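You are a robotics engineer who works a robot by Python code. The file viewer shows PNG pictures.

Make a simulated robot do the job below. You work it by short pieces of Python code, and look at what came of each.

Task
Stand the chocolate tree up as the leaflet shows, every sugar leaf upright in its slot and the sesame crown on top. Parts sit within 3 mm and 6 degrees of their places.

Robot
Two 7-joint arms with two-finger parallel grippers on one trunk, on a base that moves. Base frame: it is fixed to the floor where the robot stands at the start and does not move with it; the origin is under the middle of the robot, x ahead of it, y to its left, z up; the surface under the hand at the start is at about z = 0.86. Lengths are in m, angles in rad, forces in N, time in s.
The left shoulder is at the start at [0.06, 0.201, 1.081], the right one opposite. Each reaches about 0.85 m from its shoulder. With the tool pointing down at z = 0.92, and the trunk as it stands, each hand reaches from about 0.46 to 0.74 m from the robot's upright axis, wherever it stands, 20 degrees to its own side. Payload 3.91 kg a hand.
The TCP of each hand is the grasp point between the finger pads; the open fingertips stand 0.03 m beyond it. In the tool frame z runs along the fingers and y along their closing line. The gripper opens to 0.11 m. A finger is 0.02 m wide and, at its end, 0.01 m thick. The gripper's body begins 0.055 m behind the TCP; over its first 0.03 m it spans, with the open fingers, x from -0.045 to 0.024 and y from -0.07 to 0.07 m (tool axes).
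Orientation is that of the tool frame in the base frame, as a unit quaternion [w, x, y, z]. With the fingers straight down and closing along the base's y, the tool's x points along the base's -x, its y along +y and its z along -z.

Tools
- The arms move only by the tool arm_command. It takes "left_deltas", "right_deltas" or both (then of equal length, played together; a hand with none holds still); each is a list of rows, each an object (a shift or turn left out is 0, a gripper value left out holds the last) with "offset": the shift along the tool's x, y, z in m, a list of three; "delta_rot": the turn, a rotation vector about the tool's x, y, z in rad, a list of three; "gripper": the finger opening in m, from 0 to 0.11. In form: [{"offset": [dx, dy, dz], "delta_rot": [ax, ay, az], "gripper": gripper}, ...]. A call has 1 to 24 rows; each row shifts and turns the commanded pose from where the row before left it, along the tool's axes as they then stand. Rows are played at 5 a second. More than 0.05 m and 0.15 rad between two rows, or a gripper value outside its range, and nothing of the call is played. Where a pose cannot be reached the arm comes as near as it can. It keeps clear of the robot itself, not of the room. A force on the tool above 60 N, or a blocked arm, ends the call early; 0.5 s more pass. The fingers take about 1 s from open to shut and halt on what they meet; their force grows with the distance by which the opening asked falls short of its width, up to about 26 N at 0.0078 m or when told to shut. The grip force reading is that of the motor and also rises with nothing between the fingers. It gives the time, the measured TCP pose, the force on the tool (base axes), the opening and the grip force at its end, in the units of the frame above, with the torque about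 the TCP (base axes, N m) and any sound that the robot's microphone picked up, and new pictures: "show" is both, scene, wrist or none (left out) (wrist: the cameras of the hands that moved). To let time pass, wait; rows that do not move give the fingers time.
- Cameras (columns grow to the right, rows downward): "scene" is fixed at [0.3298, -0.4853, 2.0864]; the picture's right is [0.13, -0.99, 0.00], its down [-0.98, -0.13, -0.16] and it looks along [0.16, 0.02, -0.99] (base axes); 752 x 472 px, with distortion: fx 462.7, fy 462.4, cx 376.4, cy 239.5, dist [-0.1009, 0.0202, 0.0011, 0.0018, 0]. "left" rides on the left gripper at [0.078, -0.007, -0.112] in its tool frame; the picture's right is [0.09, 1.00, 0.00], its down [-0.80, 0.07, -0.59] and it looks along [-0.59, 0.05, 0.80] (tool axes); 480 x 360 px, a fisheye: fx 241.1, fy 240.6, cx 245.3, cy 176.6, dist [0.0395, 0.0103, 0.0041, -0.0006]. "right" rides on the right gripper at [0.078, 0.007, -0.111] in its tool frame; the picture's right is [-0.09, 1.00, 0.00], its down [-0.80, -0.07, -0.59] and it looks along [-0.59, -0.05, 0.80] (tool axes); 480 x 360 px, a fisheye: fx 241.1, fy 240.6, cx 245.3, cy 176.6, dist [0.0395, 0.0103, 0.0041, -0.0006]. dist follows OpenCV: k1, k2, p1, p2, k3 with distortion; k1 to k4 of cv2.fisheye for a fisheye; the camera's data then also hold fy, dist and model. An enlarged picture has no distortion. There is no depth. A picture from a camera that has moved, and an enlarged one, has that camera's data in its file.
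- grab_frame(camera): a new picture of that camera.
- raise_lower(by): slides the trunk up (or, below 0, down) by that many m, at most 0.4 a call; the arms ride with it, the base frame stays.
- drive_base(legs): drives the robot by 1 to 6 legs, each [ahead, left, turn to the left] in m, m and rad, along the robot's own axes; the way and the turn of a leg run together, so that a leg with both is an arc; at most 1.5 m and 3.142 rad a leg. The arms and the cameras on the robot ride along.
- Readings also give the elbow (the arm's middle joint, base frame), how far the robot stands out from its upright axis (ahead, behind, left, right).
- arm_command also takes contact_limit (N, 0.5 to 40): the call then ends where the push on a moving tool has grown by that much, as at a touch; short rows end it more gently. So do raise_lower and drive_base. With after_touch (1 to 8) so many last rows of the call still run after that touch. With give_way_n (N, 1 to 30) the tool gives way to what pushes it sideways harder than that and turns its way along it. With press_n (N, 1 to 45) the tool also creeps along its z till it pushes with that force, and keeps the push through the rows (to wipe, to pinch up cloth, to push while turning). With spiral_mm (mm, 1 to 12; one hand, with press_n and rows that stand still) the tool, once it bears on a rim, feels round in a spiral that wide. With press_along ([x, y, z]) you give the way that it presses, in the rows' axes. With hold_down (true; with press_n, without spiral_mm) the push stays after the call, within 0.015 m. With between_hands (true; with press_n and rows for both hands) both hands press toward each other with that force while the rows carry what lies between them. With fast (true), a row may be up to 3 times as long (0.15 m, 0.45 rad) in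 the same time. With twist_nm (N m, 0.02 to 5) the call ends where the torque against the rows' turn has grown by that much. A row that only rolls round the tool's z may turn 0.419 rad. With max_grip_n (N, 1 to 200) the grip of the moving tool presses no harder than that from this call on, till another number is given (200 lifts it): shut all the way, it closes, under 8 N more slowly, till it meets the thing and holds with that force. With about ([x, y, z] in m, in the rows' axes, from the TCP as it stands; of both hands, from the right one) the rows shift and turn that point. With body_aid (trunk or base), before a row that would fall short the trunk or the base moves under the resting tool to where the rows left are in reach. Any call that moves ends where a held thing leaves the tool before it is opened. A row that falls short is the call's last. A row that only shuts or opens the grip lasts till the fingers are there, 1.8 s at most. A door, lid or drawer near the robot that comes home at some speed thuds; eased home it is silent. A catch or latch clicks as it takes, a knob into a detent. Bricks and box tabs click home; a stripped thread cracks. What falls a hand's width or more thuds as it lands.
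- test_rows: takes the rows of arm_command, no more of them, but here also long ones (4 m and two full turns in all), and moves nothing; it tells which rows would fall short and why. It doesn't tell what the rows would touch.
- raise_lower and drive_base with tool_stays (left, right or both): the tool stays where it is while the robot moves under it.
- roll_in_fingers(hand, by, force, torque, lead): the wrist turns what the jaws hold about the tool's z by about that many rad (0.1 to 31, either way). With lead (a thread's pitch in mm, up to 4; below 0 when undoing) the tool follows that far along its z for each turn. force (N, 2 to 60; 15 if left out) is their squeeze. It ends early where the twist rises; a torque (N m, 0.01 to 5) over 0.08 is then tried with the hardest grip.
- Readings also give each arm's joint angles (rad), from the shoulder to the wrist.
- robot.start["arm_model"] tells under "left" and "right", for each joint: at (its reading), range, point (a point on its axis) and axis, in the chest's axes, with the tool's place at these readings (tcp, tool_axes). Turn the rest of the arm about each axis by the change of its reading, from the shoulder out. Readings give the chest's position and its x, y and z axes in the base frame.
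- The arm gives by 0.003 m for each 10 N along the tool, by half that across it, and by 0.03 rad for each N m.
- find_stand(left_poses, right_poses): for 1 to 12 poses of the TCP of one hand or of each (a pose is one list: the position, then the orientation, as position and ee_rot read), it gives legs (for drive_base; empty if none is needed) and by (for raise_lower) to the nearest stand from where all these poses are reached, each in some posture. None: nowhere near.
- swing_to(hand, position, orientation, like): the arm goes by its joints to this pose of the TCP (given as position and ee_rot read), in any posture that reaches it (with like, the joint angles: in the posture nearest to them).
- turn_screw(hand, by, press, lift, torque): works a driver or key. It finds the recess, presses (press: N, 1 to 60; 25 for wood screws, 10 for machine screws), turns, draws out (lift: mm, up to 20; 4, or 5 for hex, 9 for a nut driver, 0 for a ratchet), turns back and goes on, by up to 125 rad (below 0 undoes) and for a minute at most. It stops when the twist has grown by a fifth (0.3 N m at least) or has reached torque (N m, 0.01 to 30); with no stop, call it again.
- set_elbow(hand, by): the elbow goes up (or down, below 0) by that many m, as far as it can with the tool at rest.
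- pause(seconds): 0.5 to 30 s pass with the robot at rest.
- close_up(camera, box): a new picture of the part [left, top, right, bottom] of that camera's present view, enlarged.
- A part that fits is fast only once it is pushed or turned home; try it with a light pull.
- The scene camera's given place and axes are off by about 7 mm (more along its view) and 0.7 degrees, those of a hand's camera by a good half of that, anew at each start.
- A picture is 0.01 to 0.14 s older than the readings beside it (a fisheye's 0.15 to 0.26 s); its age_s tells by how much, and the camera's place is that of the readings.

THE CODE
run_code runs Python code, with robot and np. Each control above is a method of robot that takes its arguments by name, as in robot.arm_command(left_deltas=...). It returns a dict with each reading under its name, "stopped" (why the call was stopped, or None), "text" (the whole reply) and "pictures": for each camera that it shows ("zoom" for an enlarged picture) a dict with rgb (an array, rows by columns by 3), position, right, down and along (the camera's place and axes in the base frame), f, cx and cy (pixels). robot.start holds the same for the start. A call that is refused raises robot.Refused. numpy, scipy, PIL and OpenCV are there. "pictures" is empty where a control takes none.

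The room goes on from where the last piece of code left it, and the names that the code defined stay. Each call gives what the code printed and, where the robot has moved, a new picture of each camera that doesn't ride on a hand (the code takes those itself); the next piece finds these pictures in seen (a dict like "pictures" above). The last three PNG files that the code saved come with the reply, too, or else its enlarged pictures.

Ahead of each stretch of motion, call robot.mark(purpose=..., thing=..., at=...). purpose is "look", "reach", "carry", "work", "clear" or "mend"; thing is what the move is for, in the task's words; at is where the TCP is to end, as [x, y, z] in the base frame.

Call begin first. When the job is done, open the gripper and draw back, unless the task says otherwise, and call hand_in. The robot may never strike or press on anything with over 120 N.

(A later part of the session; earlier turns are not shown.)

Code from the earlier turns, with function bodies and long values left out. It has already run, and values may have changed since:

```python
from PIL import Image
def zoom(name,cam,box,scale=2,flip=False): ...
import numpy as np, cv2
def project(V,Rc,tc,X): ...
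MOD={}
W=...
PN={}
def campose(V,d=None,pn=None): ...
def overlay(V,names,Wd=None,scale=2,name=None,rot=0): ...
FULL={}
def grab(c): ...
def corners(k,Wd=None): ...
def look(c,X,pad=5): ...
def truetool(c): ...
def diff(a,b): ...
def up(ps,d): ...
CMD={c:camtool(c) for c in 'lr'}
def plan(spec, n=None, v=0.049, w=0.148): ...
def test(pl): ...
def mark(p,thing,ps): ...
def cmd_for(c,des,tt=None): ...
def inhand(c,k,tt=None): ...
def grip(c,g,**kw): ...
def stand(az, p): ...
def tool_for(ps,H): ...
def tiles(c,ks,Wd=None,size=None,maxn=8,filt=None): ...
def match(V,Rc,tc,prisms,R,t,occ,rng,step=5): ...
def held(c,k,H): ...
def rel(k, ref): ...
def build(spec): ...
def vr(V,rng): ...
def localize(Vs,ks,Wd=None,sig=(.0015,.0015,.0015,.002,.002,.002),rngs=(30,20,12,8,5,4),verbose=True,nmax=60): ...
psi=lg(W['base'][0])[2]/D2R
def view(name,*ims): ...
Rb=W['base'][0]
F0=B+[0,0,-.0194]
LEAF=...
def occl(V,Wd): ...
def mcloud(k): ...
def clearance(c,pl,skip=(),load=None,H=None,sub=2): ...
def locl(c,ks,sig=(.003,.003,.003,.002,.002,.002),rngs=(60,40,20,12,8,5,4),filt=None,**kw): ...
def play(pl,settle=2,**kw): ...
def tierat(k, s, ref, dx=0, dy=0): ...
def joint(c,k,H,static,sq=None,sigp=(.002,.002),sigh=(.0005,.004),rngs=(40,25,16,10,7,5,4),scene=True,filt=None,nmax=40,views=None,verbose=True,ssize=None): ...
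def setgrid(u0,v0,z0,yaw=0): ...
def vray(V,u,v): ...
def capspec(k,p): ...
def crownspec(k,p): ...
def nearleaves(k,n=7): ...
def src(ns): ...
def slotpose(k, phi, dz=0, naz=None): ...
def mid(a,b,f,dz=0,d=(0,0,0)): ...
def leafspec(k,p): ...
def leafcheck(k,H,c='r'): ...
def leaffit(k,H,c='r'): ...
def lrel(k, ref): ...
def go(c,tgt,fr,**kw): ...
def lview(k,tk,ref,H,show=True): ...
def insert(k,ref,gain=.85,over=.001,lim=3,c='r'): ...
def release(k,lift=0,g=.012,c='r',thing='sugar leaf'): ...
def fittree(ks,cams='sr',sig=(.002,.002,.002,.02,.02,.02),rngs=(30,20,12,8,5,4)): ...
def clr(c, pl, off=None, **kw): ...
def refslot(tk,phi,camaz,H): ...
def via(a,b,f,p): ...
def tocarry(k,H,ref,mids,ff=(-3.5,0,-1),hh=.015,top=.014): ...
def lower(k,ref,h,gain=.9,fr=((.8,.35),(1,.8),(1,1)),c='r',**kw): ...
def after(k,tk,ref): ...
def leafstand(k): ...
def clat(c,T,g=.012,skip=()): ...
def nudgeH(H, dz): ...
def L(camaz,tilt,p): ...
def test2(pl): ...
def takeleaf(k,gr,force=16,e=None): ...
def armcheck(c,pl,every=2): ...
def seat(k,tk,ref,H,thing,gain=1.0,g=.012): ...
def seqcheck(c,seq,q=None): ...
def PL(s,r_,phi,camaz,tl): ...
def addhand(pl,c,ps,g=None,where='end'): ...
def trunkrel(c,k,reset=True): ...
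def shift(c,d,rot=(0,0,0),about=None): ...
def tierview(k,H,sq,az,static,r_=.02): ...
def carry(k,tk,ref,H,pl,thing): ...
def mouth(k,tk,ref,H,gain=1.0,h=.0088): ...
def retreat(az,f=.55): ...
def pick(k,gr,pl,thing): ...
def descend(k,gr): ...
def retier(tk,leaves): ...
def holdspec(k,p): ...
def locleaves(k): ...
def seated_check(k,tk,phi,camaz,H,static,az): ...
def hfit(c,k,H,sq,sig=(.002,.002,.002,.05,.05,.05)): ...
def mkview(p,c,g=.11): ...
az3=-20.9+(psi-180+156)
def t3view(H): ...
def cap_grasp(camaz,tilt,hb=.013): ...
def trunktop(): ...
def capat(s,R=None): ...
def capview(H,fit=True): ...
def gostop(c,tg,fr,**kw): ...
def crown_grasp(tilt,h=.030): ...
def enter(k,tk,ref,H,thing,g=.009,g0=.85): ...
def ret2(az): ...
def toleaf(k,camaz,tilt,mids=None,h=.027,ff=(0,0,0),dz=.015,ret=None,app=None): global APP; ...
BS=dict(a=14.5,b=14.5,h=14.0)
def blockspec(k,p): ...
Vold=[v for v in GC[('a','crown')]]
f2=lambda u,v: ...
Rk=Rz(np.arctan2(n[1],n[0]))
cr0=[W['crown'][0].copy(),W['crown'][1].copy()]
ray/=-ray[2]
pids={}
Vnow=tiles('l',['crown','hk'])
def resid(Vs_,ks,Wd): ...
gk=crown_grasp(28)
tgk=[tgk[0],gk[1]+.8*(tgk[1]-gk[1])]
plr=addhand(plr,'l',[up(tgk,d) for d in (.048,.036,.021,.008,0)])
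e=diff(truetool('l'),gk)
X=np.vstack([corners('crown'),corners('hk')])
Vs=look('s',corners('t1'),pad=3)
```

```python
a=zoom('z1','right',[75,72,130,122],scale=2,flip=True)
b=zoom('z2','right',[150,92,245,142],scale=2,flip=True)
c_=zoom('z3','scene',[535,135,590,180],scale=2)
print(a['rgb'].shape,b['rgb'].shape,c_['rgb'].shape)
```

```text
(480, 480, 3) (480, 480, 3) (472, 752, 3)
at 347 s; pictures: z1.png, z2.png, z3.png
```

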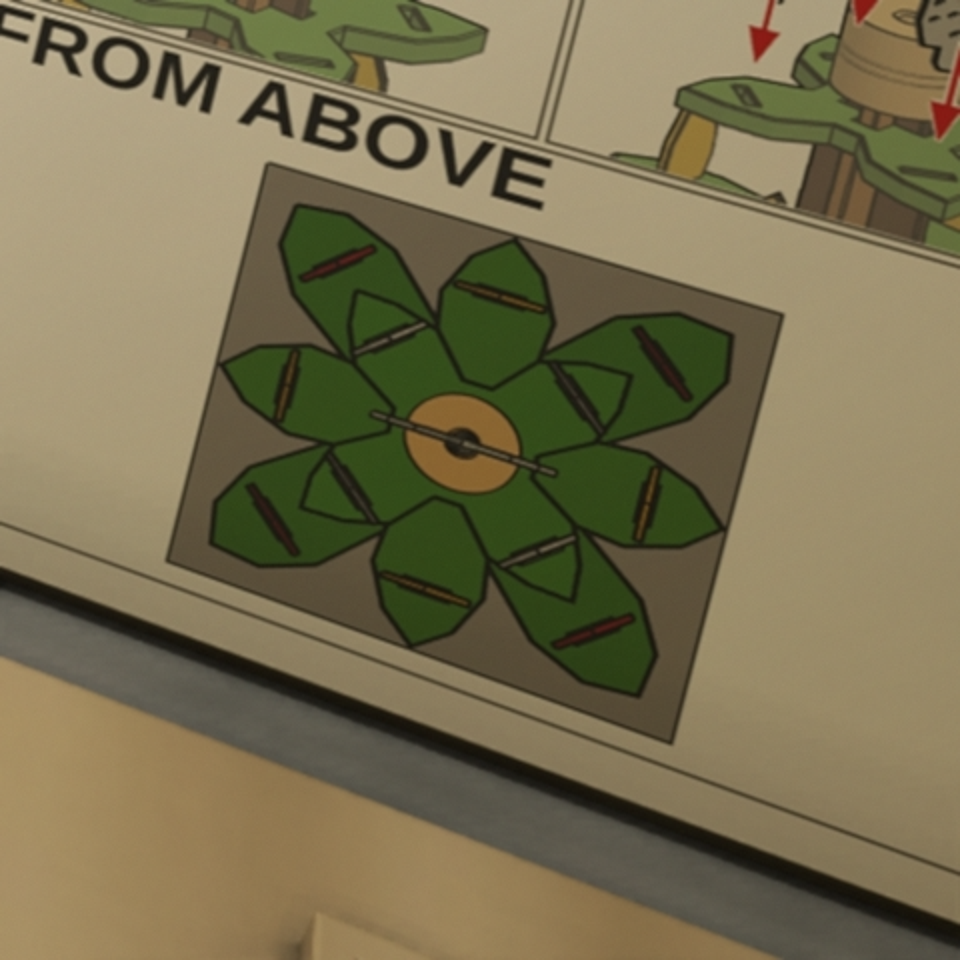

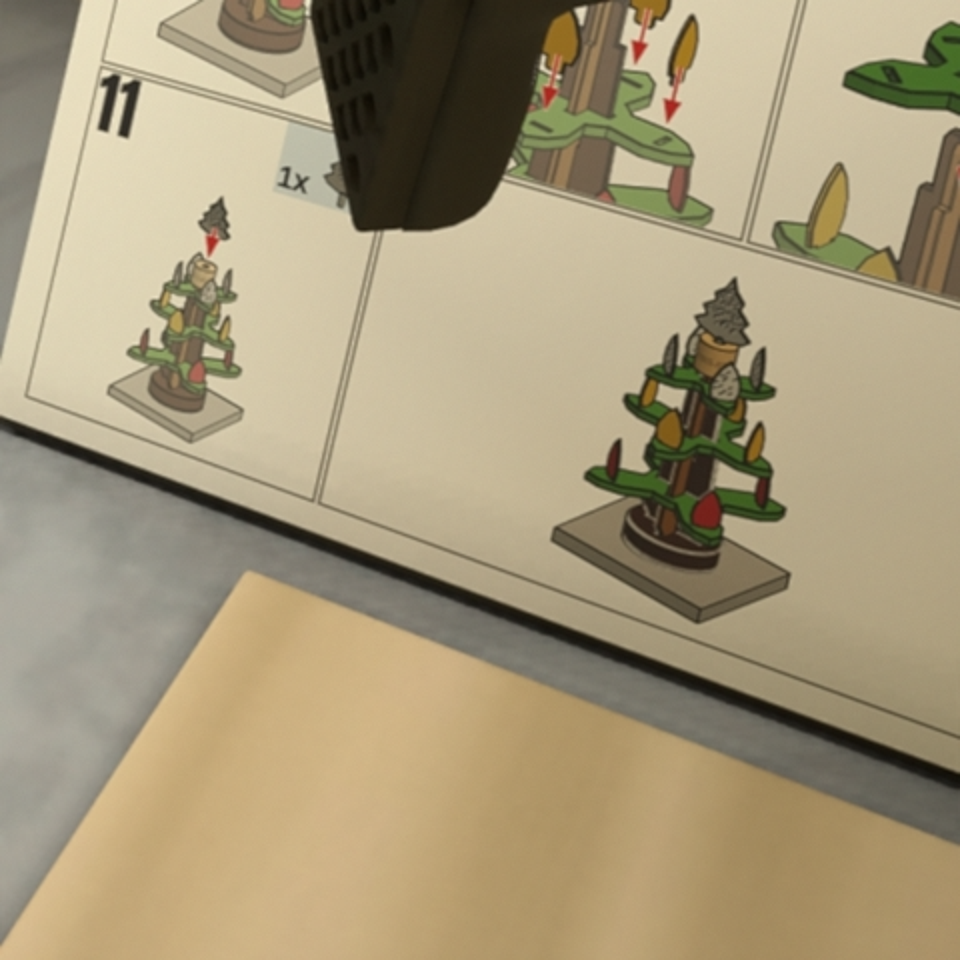

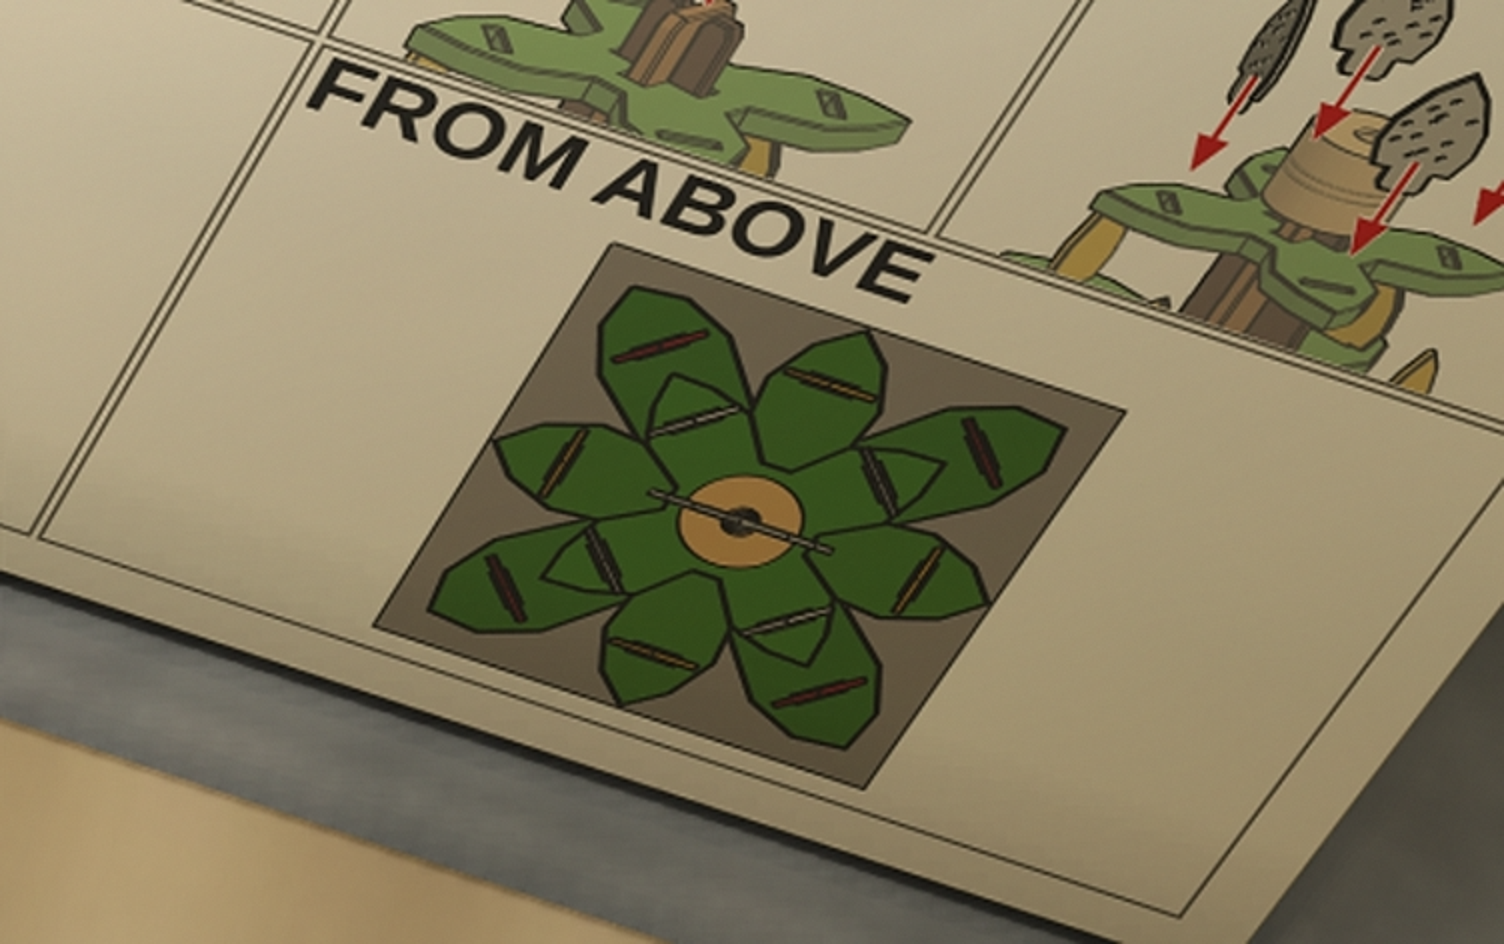

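```python
print('dark normal az',np.degrees(np.arctan2(W['dark'][0][1,2],W['dark'][0][0,2])),'light',np.degrees(np.arctan2(W['light'][0][1,2],W['light'][0][0,2])))
mark('reach','sesame crown',CMD['l'])
grip('l',0,max_grip_n=16)
grab('s')
Vt=locl('l',['crown','hk'])
Hk=inhand('l','crown'); print(Hk[0].round(3),(Hk[1]*1e3).round(2))
V=look('l',np.vstack([corners('crown'),corners('hk')]),pad=10)
overlay(V,['crown','hk'],name='o1')
Vs=look('s',np.vstack([corners('crown'),corners('hk')]),pad=15)
overlay(Vs,['crown','hk'],name='o2')
```

```text
dark normal az 170.33249502236518 light -99.6549252445492
grip 348.4 0.0028 26.3 [0.1, 0.6, -0.4] None
loc l n 473 med 1.17 pn [ 2.44  3.3  -2.22  0.07  1.91 -0.85] sd [0.25 0.35 0.42 1.88 1.47 1.64]
[[-0.472  0.882  0.005]
 [-0.006  0.002 -1.   ]
 [-0.882 -0.472  0.004]] [14.37 -0.05 45.67]
at 348 s; pictures: scene, o1.png, o2.png
```

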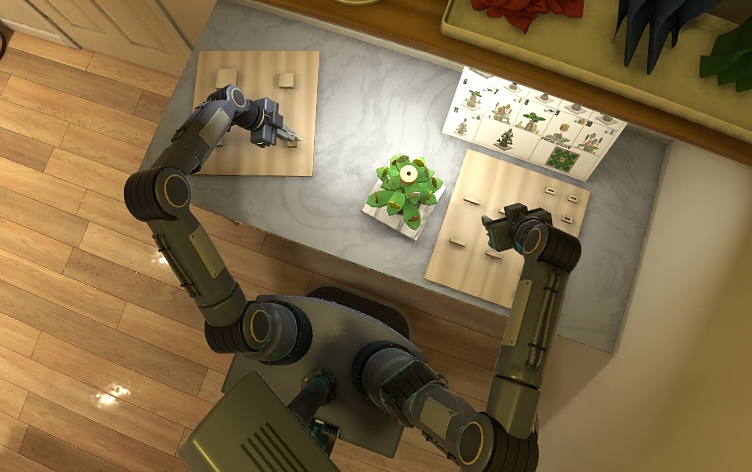

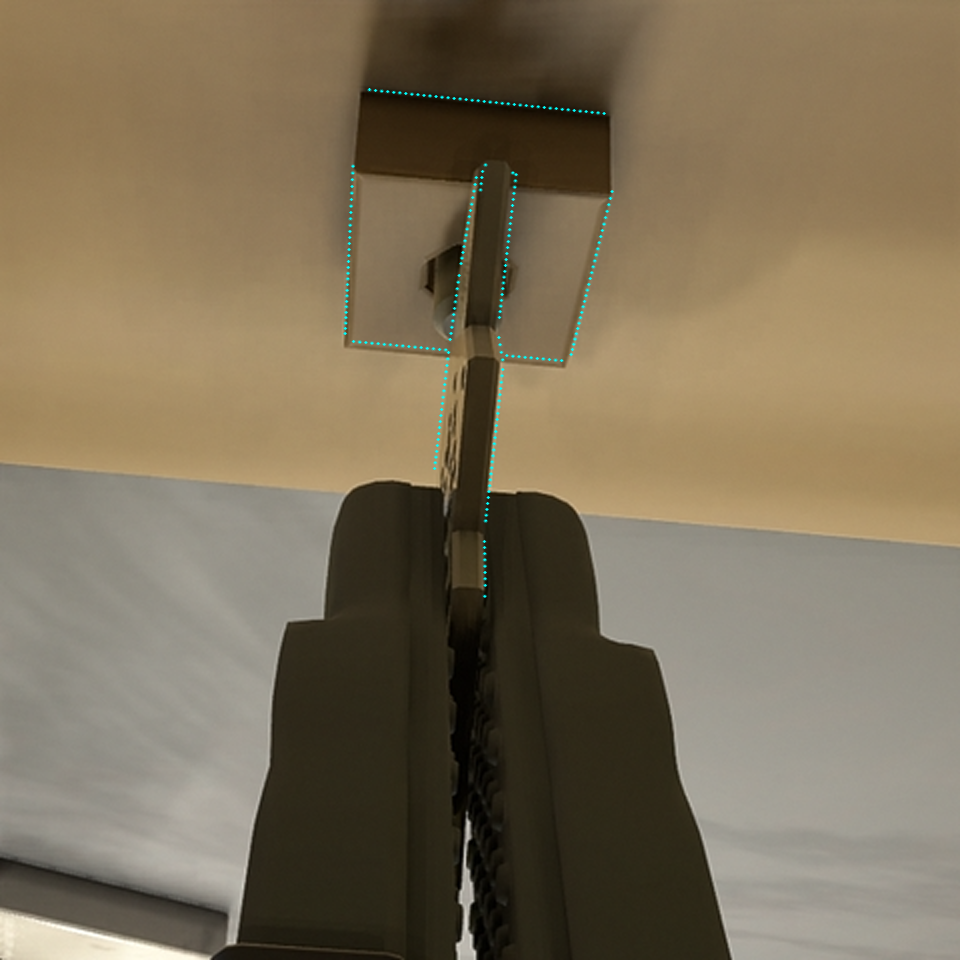

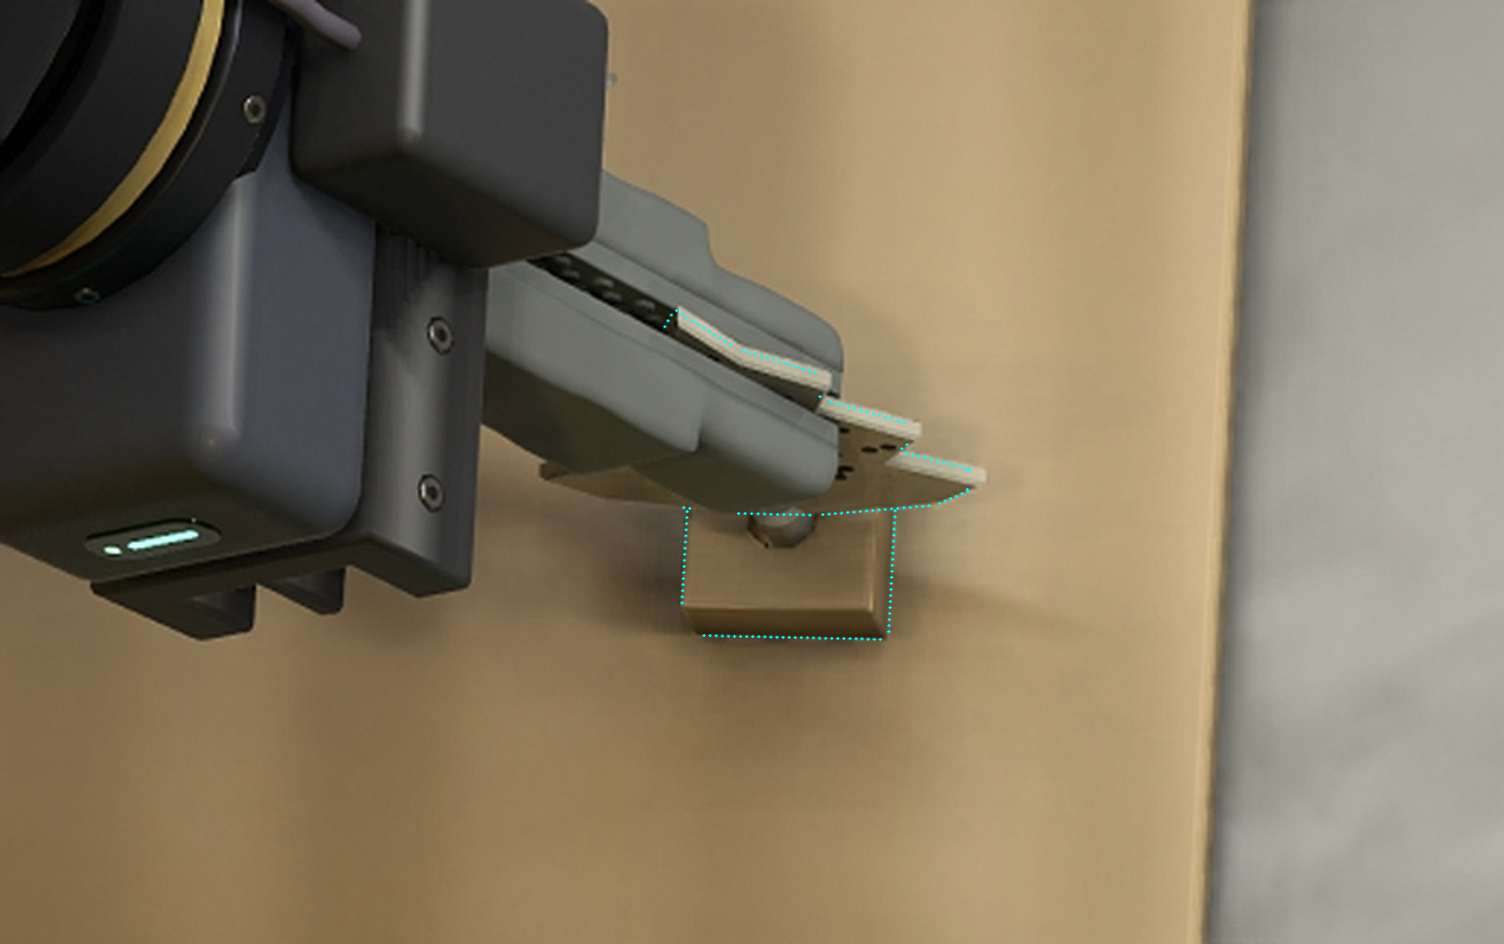

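```python
def sqH(H):
    R=H[0].copy(); z=np.array([0,np.sign(R[1,2]),0.]); x=R[:,0]-z*(z@R[:,0]); x/=np.linalg.norm(x); return [np.array([x,np.cross(z,x),z]).T,np.array([H[1][0],0,H[1][2]])]
Hk=sqH(Hk)
captop=W['cap'][1].copy(); print('cap top',captop, (captop-F0)*1e3)
refk=stand(180+psi,captop+[0,0,.0135])
hov=tool_for(up(refk,.014+.011),Hk); off=np.array([-2.5,-.5,-1])
hovc=[hov[0],hov[1]-off/1e3]
a=CMD['l']; print(a[1],hovc[1])
w0=up(a,.03); w1=up(a,.075); w1[1]=w1[1]+[0,-.003,0]
w2=via(a,hovc,.45,[a[1][0]*.7+hovc[1][0]*.3,a[1][1]*.72+hovc[1][1]*.28,hovc[1][2]-.04])
w3=via(a,hovc,.9,[a[1][0]*.25+hovc[1][0]*.75,a[1][1]*.25+hovc[1][1]*.75,hovc[1][2]+.028])
w4=up(hovc,.016); w4[1]=w4[1]+[0,.012,0]
pl=plan({'l':([w0,w1,w2,w3,w4,hovc],None)})
test(pl); clr('l',pl,off=off,load='crown',H=Hk); armcheck('l',pl)
for p in pl['l'][1]:
    pg=p[0]@(Hk[0]@np.array([-.0275,0,0])+Hk[1])+p[1]; print((pg*1e3).round(1), round(float(np.linalg.norm((pg-captop)[:2])*1e3),1), round(float((pg-captop)[2]*1e3),1))
```

```text
cap top [ 0.713  -0.3635  1.1082] [ -0.1123   0.1751 229.7308]
[ 0.7582 -0.0145  0.9417] [ 0.717  -0.3542  1.1947]
14 rows: every row is in reach
l 14 hk:10 hk:28 - - - - - - - - cap:58 cap:46 cap:34 cap:27
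arm axis to tree 0.211 shelf 0.090 wall 0.739; joint margin 0.42 (j6) ikerr 0.0000 q [-0.32  0.66  0.25  1.04  0.    1.45 -1.2 ] elbow [ 0.47 -0.1   1.35]
[760.2 -22.8 877.5] 343.9 -230.7
[760.2 -22.9 902.5] 343.8 -205.7
[760.2 -25.8 942. ] 340.9 -166.1
[758.4 -40.3 988. ] 326.4 -120.2
[ 754.3  -66.1 1028.2] 300.2 -80.0
[ 749.3  -98.2 1063. ] 267.8 -45.2
[ 744.  -135.3 1092.6] 230.3 -15.6
[ 738.9 -176.  1117.7] 189.3 9.5
[ 733.6 -219.7 1137.2] 145.3 29.0
[ 727.7 -266.4 1147.7] 98.2 39.5
[ 720.5 -311.6 1145.8] 52.4 37.6
[ 715.8 -343.7 1138.9] 20.0 30.7
[ 715.5 -359.2 1126.9] 4.9 18.7
[ 715.5 -363.  1120.2] 2.5 12.0
at 348 s; pictures: scene
```

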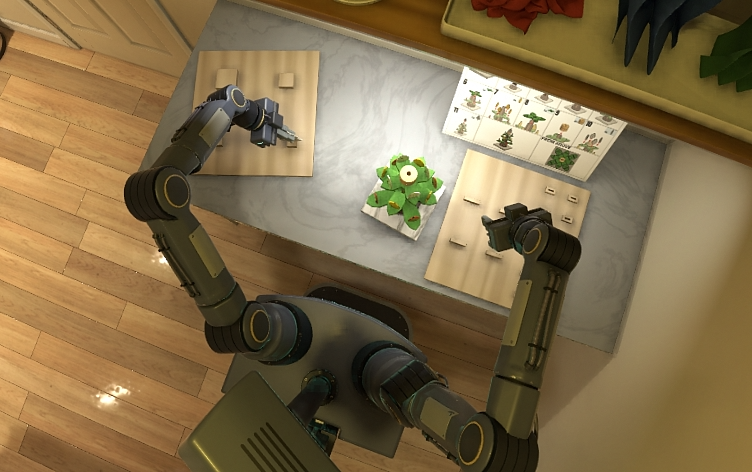

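```python
mark('carry','sesame crown',tool_for(refk,Hk))
r=play(pl,settle=4)
held('l','crown',Hk)
for c in 'lr': grab(c)
Image.fromarray(FULL['l']['rgb']).resize((960,720),Image.BICUBIC).rotate(180).save('l.png')
X=np.vstack([corners('cap'),W['crown'][1]+[0,0,.01]])
Vr=look('r',X,pad=10); Image.fromarray(Vr['rgb']).resize((960,960),Image.BICUBIC).rotate(180).save('r.png')
Vs=look('s',np.vstack([corners('cap'),corners('crown')]),pad=10); overlay(Vs,['cap','crown'],name='o2')
```

```text
left t 352.7 err [-4.32 -0.3  -0.29 -0.06 -0.37 -0.  ] F [0.6, -0.2, -0.5] M [0.02, 0.03, -0.02] g 0.0028 15.3 q [-0.34  0.64  0.23  1.07  0.02  1.44 -1.21] cz 1.0808
at 353 s; pictures: scene, l.png, r.png, o2.png
```

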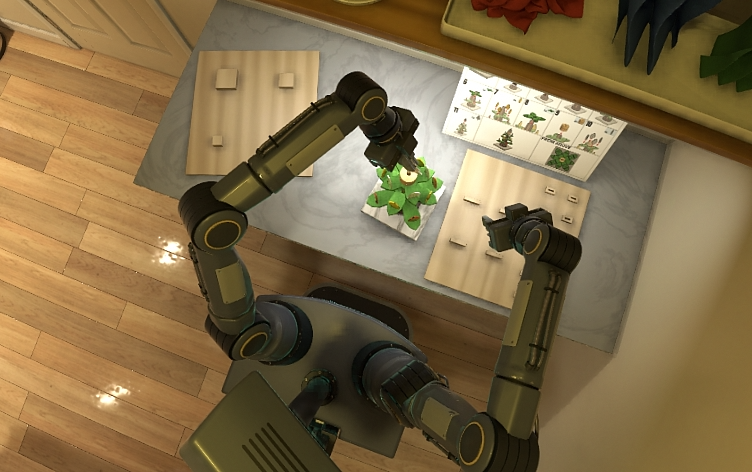

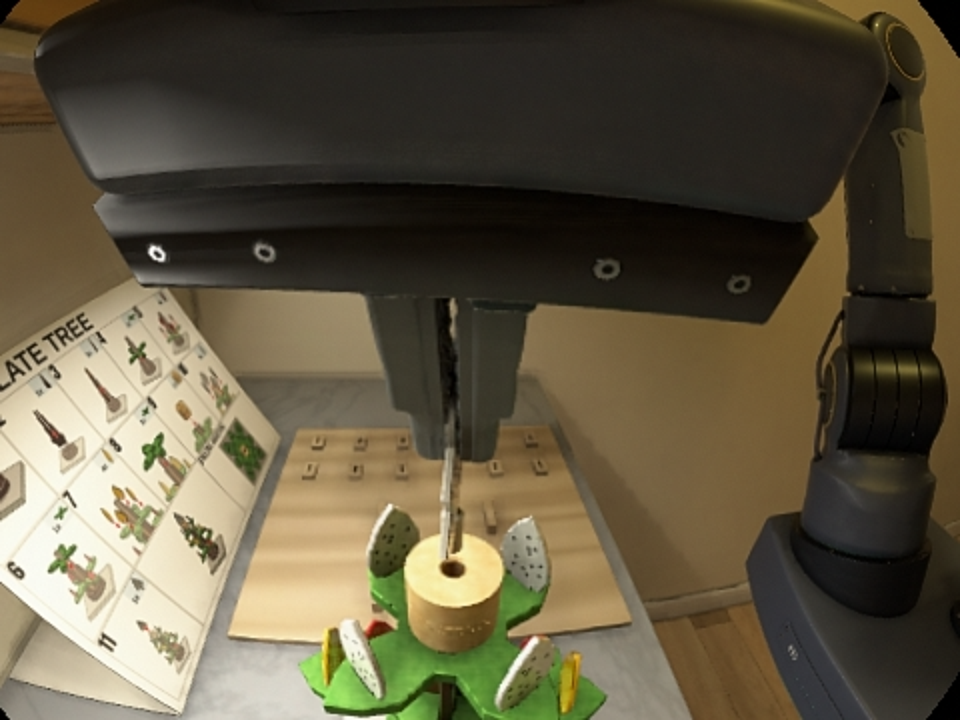

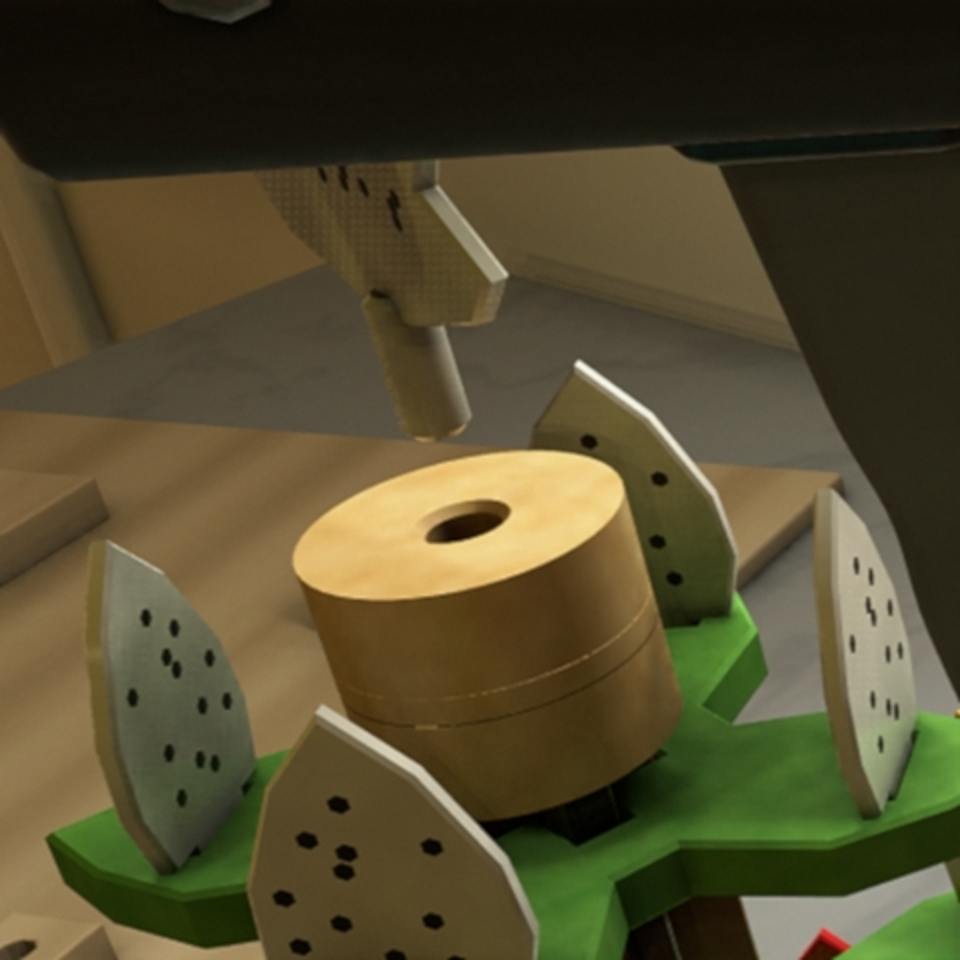

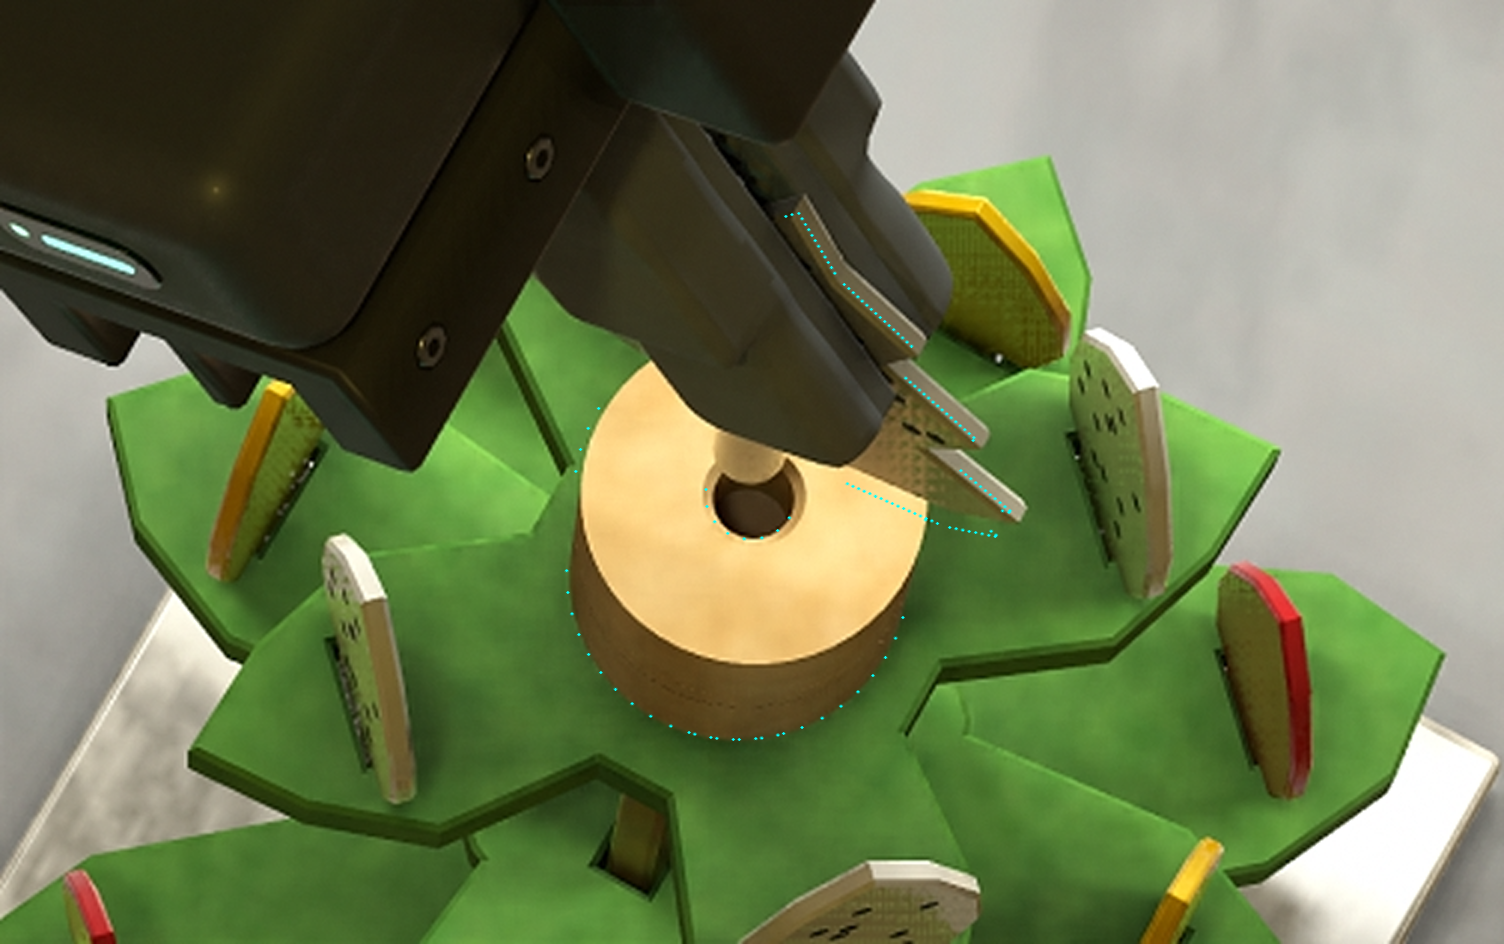

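```python
Vtl=locl('l',['t3','cap','w1','w2','w3','w4']); Vtr=locl('r',['t3','cap','w1','w2','w3','w4'])
held('l','crown',Hk); print('crown rel',lrel('crown',refk))
def circ(V,im,c,r,col,scale=2,R=np.eye(3),n=48):
    Rc,tc=campose(V); t=np.linspace(0,2*np.pi,n,endpoint=False); P=c+r*np.c_[np.cos(t),np.sin(t),0*t]@R.T
    for q in (project(V,Rc,tc,P)+.5)*scale-.5: cv2.circle(im,(int(q[0]*16),int(q[1]*16)),18,col,-1,cv2.LINE_AA,4)
def pegview(c,pb,rp=.004,scale=2,pad=3,V=None):
    X=np.array([captop+[sx*.02,sy*.02,0] for sx,sy in((1,0),(-1,0),(0,1),(0,-1))]+[pb+[0,0,.02]])
    V=V or look(c,X,pad=pad); im=cv2.resize(V['rgb'],None,fx=scale,fy=scale,interpolation=cv2.INTER_CUBIC)
    circ(V,im,captop,.0055,(0,255,255),scale); circ(V,im,captop,.0194,(0,255,255),scale,n=72)
    circ(V,im,pb,rp,(255,0,255),scale,n=24); circ(V,im,pb+[0,0,.014],rp,(255,0,0),scale,n=24)
    return V,im
pb=W['crown'][1]+W['crown'][0][:,0]*-.0275; print('peg',Rb.T@(pb-captop)*1e3)
PV={}
for c in 'lrs':
    PV[c],im=pegview(c,pb); Image.fromarray(im).save('p'+c+'.png')
```

```text
loc l n 905 med 0.61 pn [ 1.73  0.35 -0.9  -0.8  -1.21  2.55] sd [0.27 0.26 0.24 1.4  1.22 0.87]
loc r n 870 med 0.83 pn [ 1.25 -1.54  0.92 -0.    1.26  1.66] sd [0.53 0.51 0.62 1.61 1.58 1.32]
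crown rel [ 1.39 -0.63 25.81 -0.46  0.03  0.14]
peg [ 0.8527  1.3739 11.808 ]
at 353 s; pictures: pl.png, pr.png, ps.png
```

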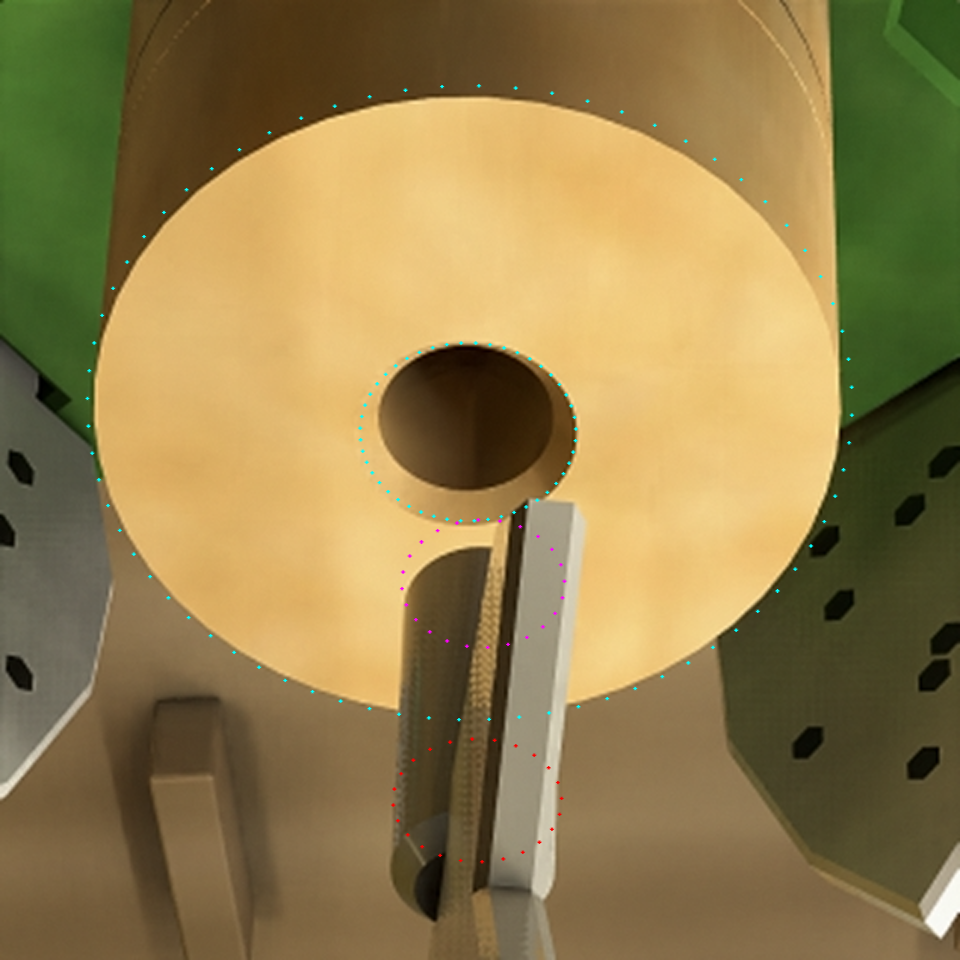

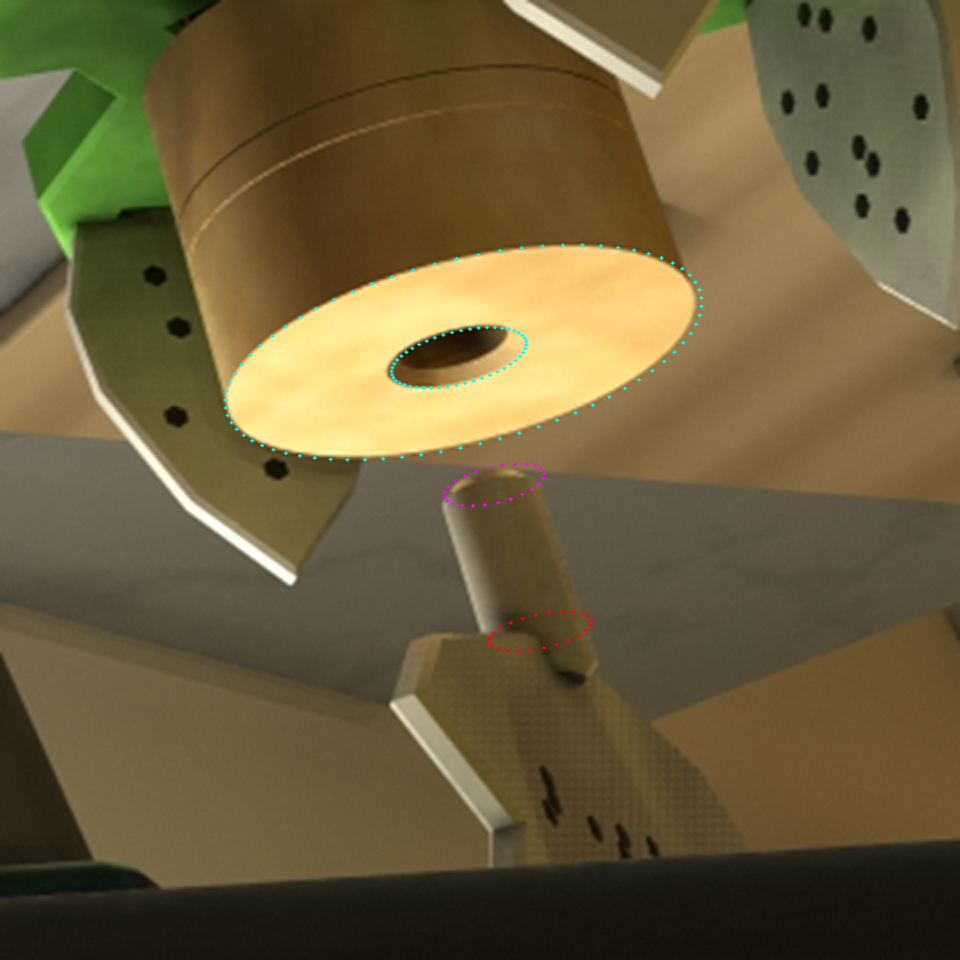

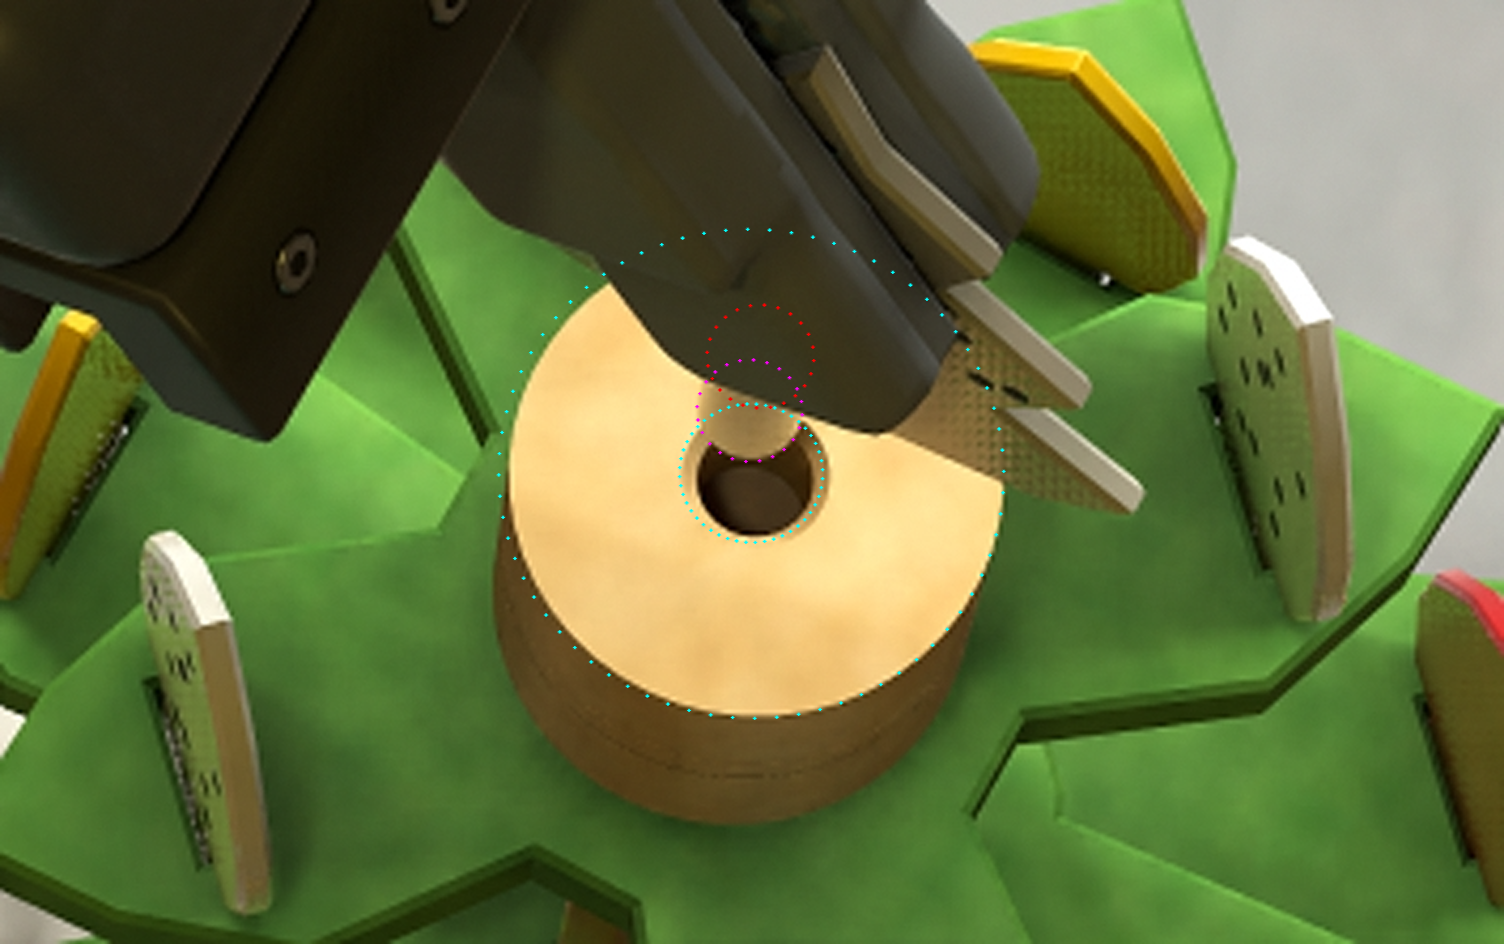

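```python
tg=shift('l',[-.7,-1.35,-10.8],rot=(0,0,0))
r=go('l',tg,[(.8,.35),(1,.8),(1,1)],settle=3)
Vtl=locl('l',['t3','cap','w1','w2','w3','w4']); grab('r')
held('l','crown',Hk); print('crown rel',lrel('crown',refk))
pb=W['crown'][1]+W['crown'][0][:,0]*-.0275; print('peg',Rb.T@(pb-captop)*1e3)
for c in 'lrs':
    PV[c],im=pegview(c,pb); Image.fromarray(im).save('p'+c+'.png')
```

```text
left t 354.0 err [-4.26 -0.11 -0.48 -0.06 -0.26 -0.07] F [-0.2, -0.5, -0.5] M [0.01, -0.01, 0.02] g 0.0028 16.4 q [-0.33  0.64  0.23  1.1   0.02  1.41 -1.22] cz 1.0808
loc l n 898 med 0.63 pn [ 2.29  2.08 -0.23 -0.88 -1.77  3.05] sd [0.28 0.25 0.24 1.45 1.26 0.88]
crown rel [ 2.02 -0.26 15.49 -0.39  0.05  0.1 ]
peg [0.4489 2.0021 1.493 ]
at 354 s; pictures: scene, pl.png, pr.png, ps.png
```

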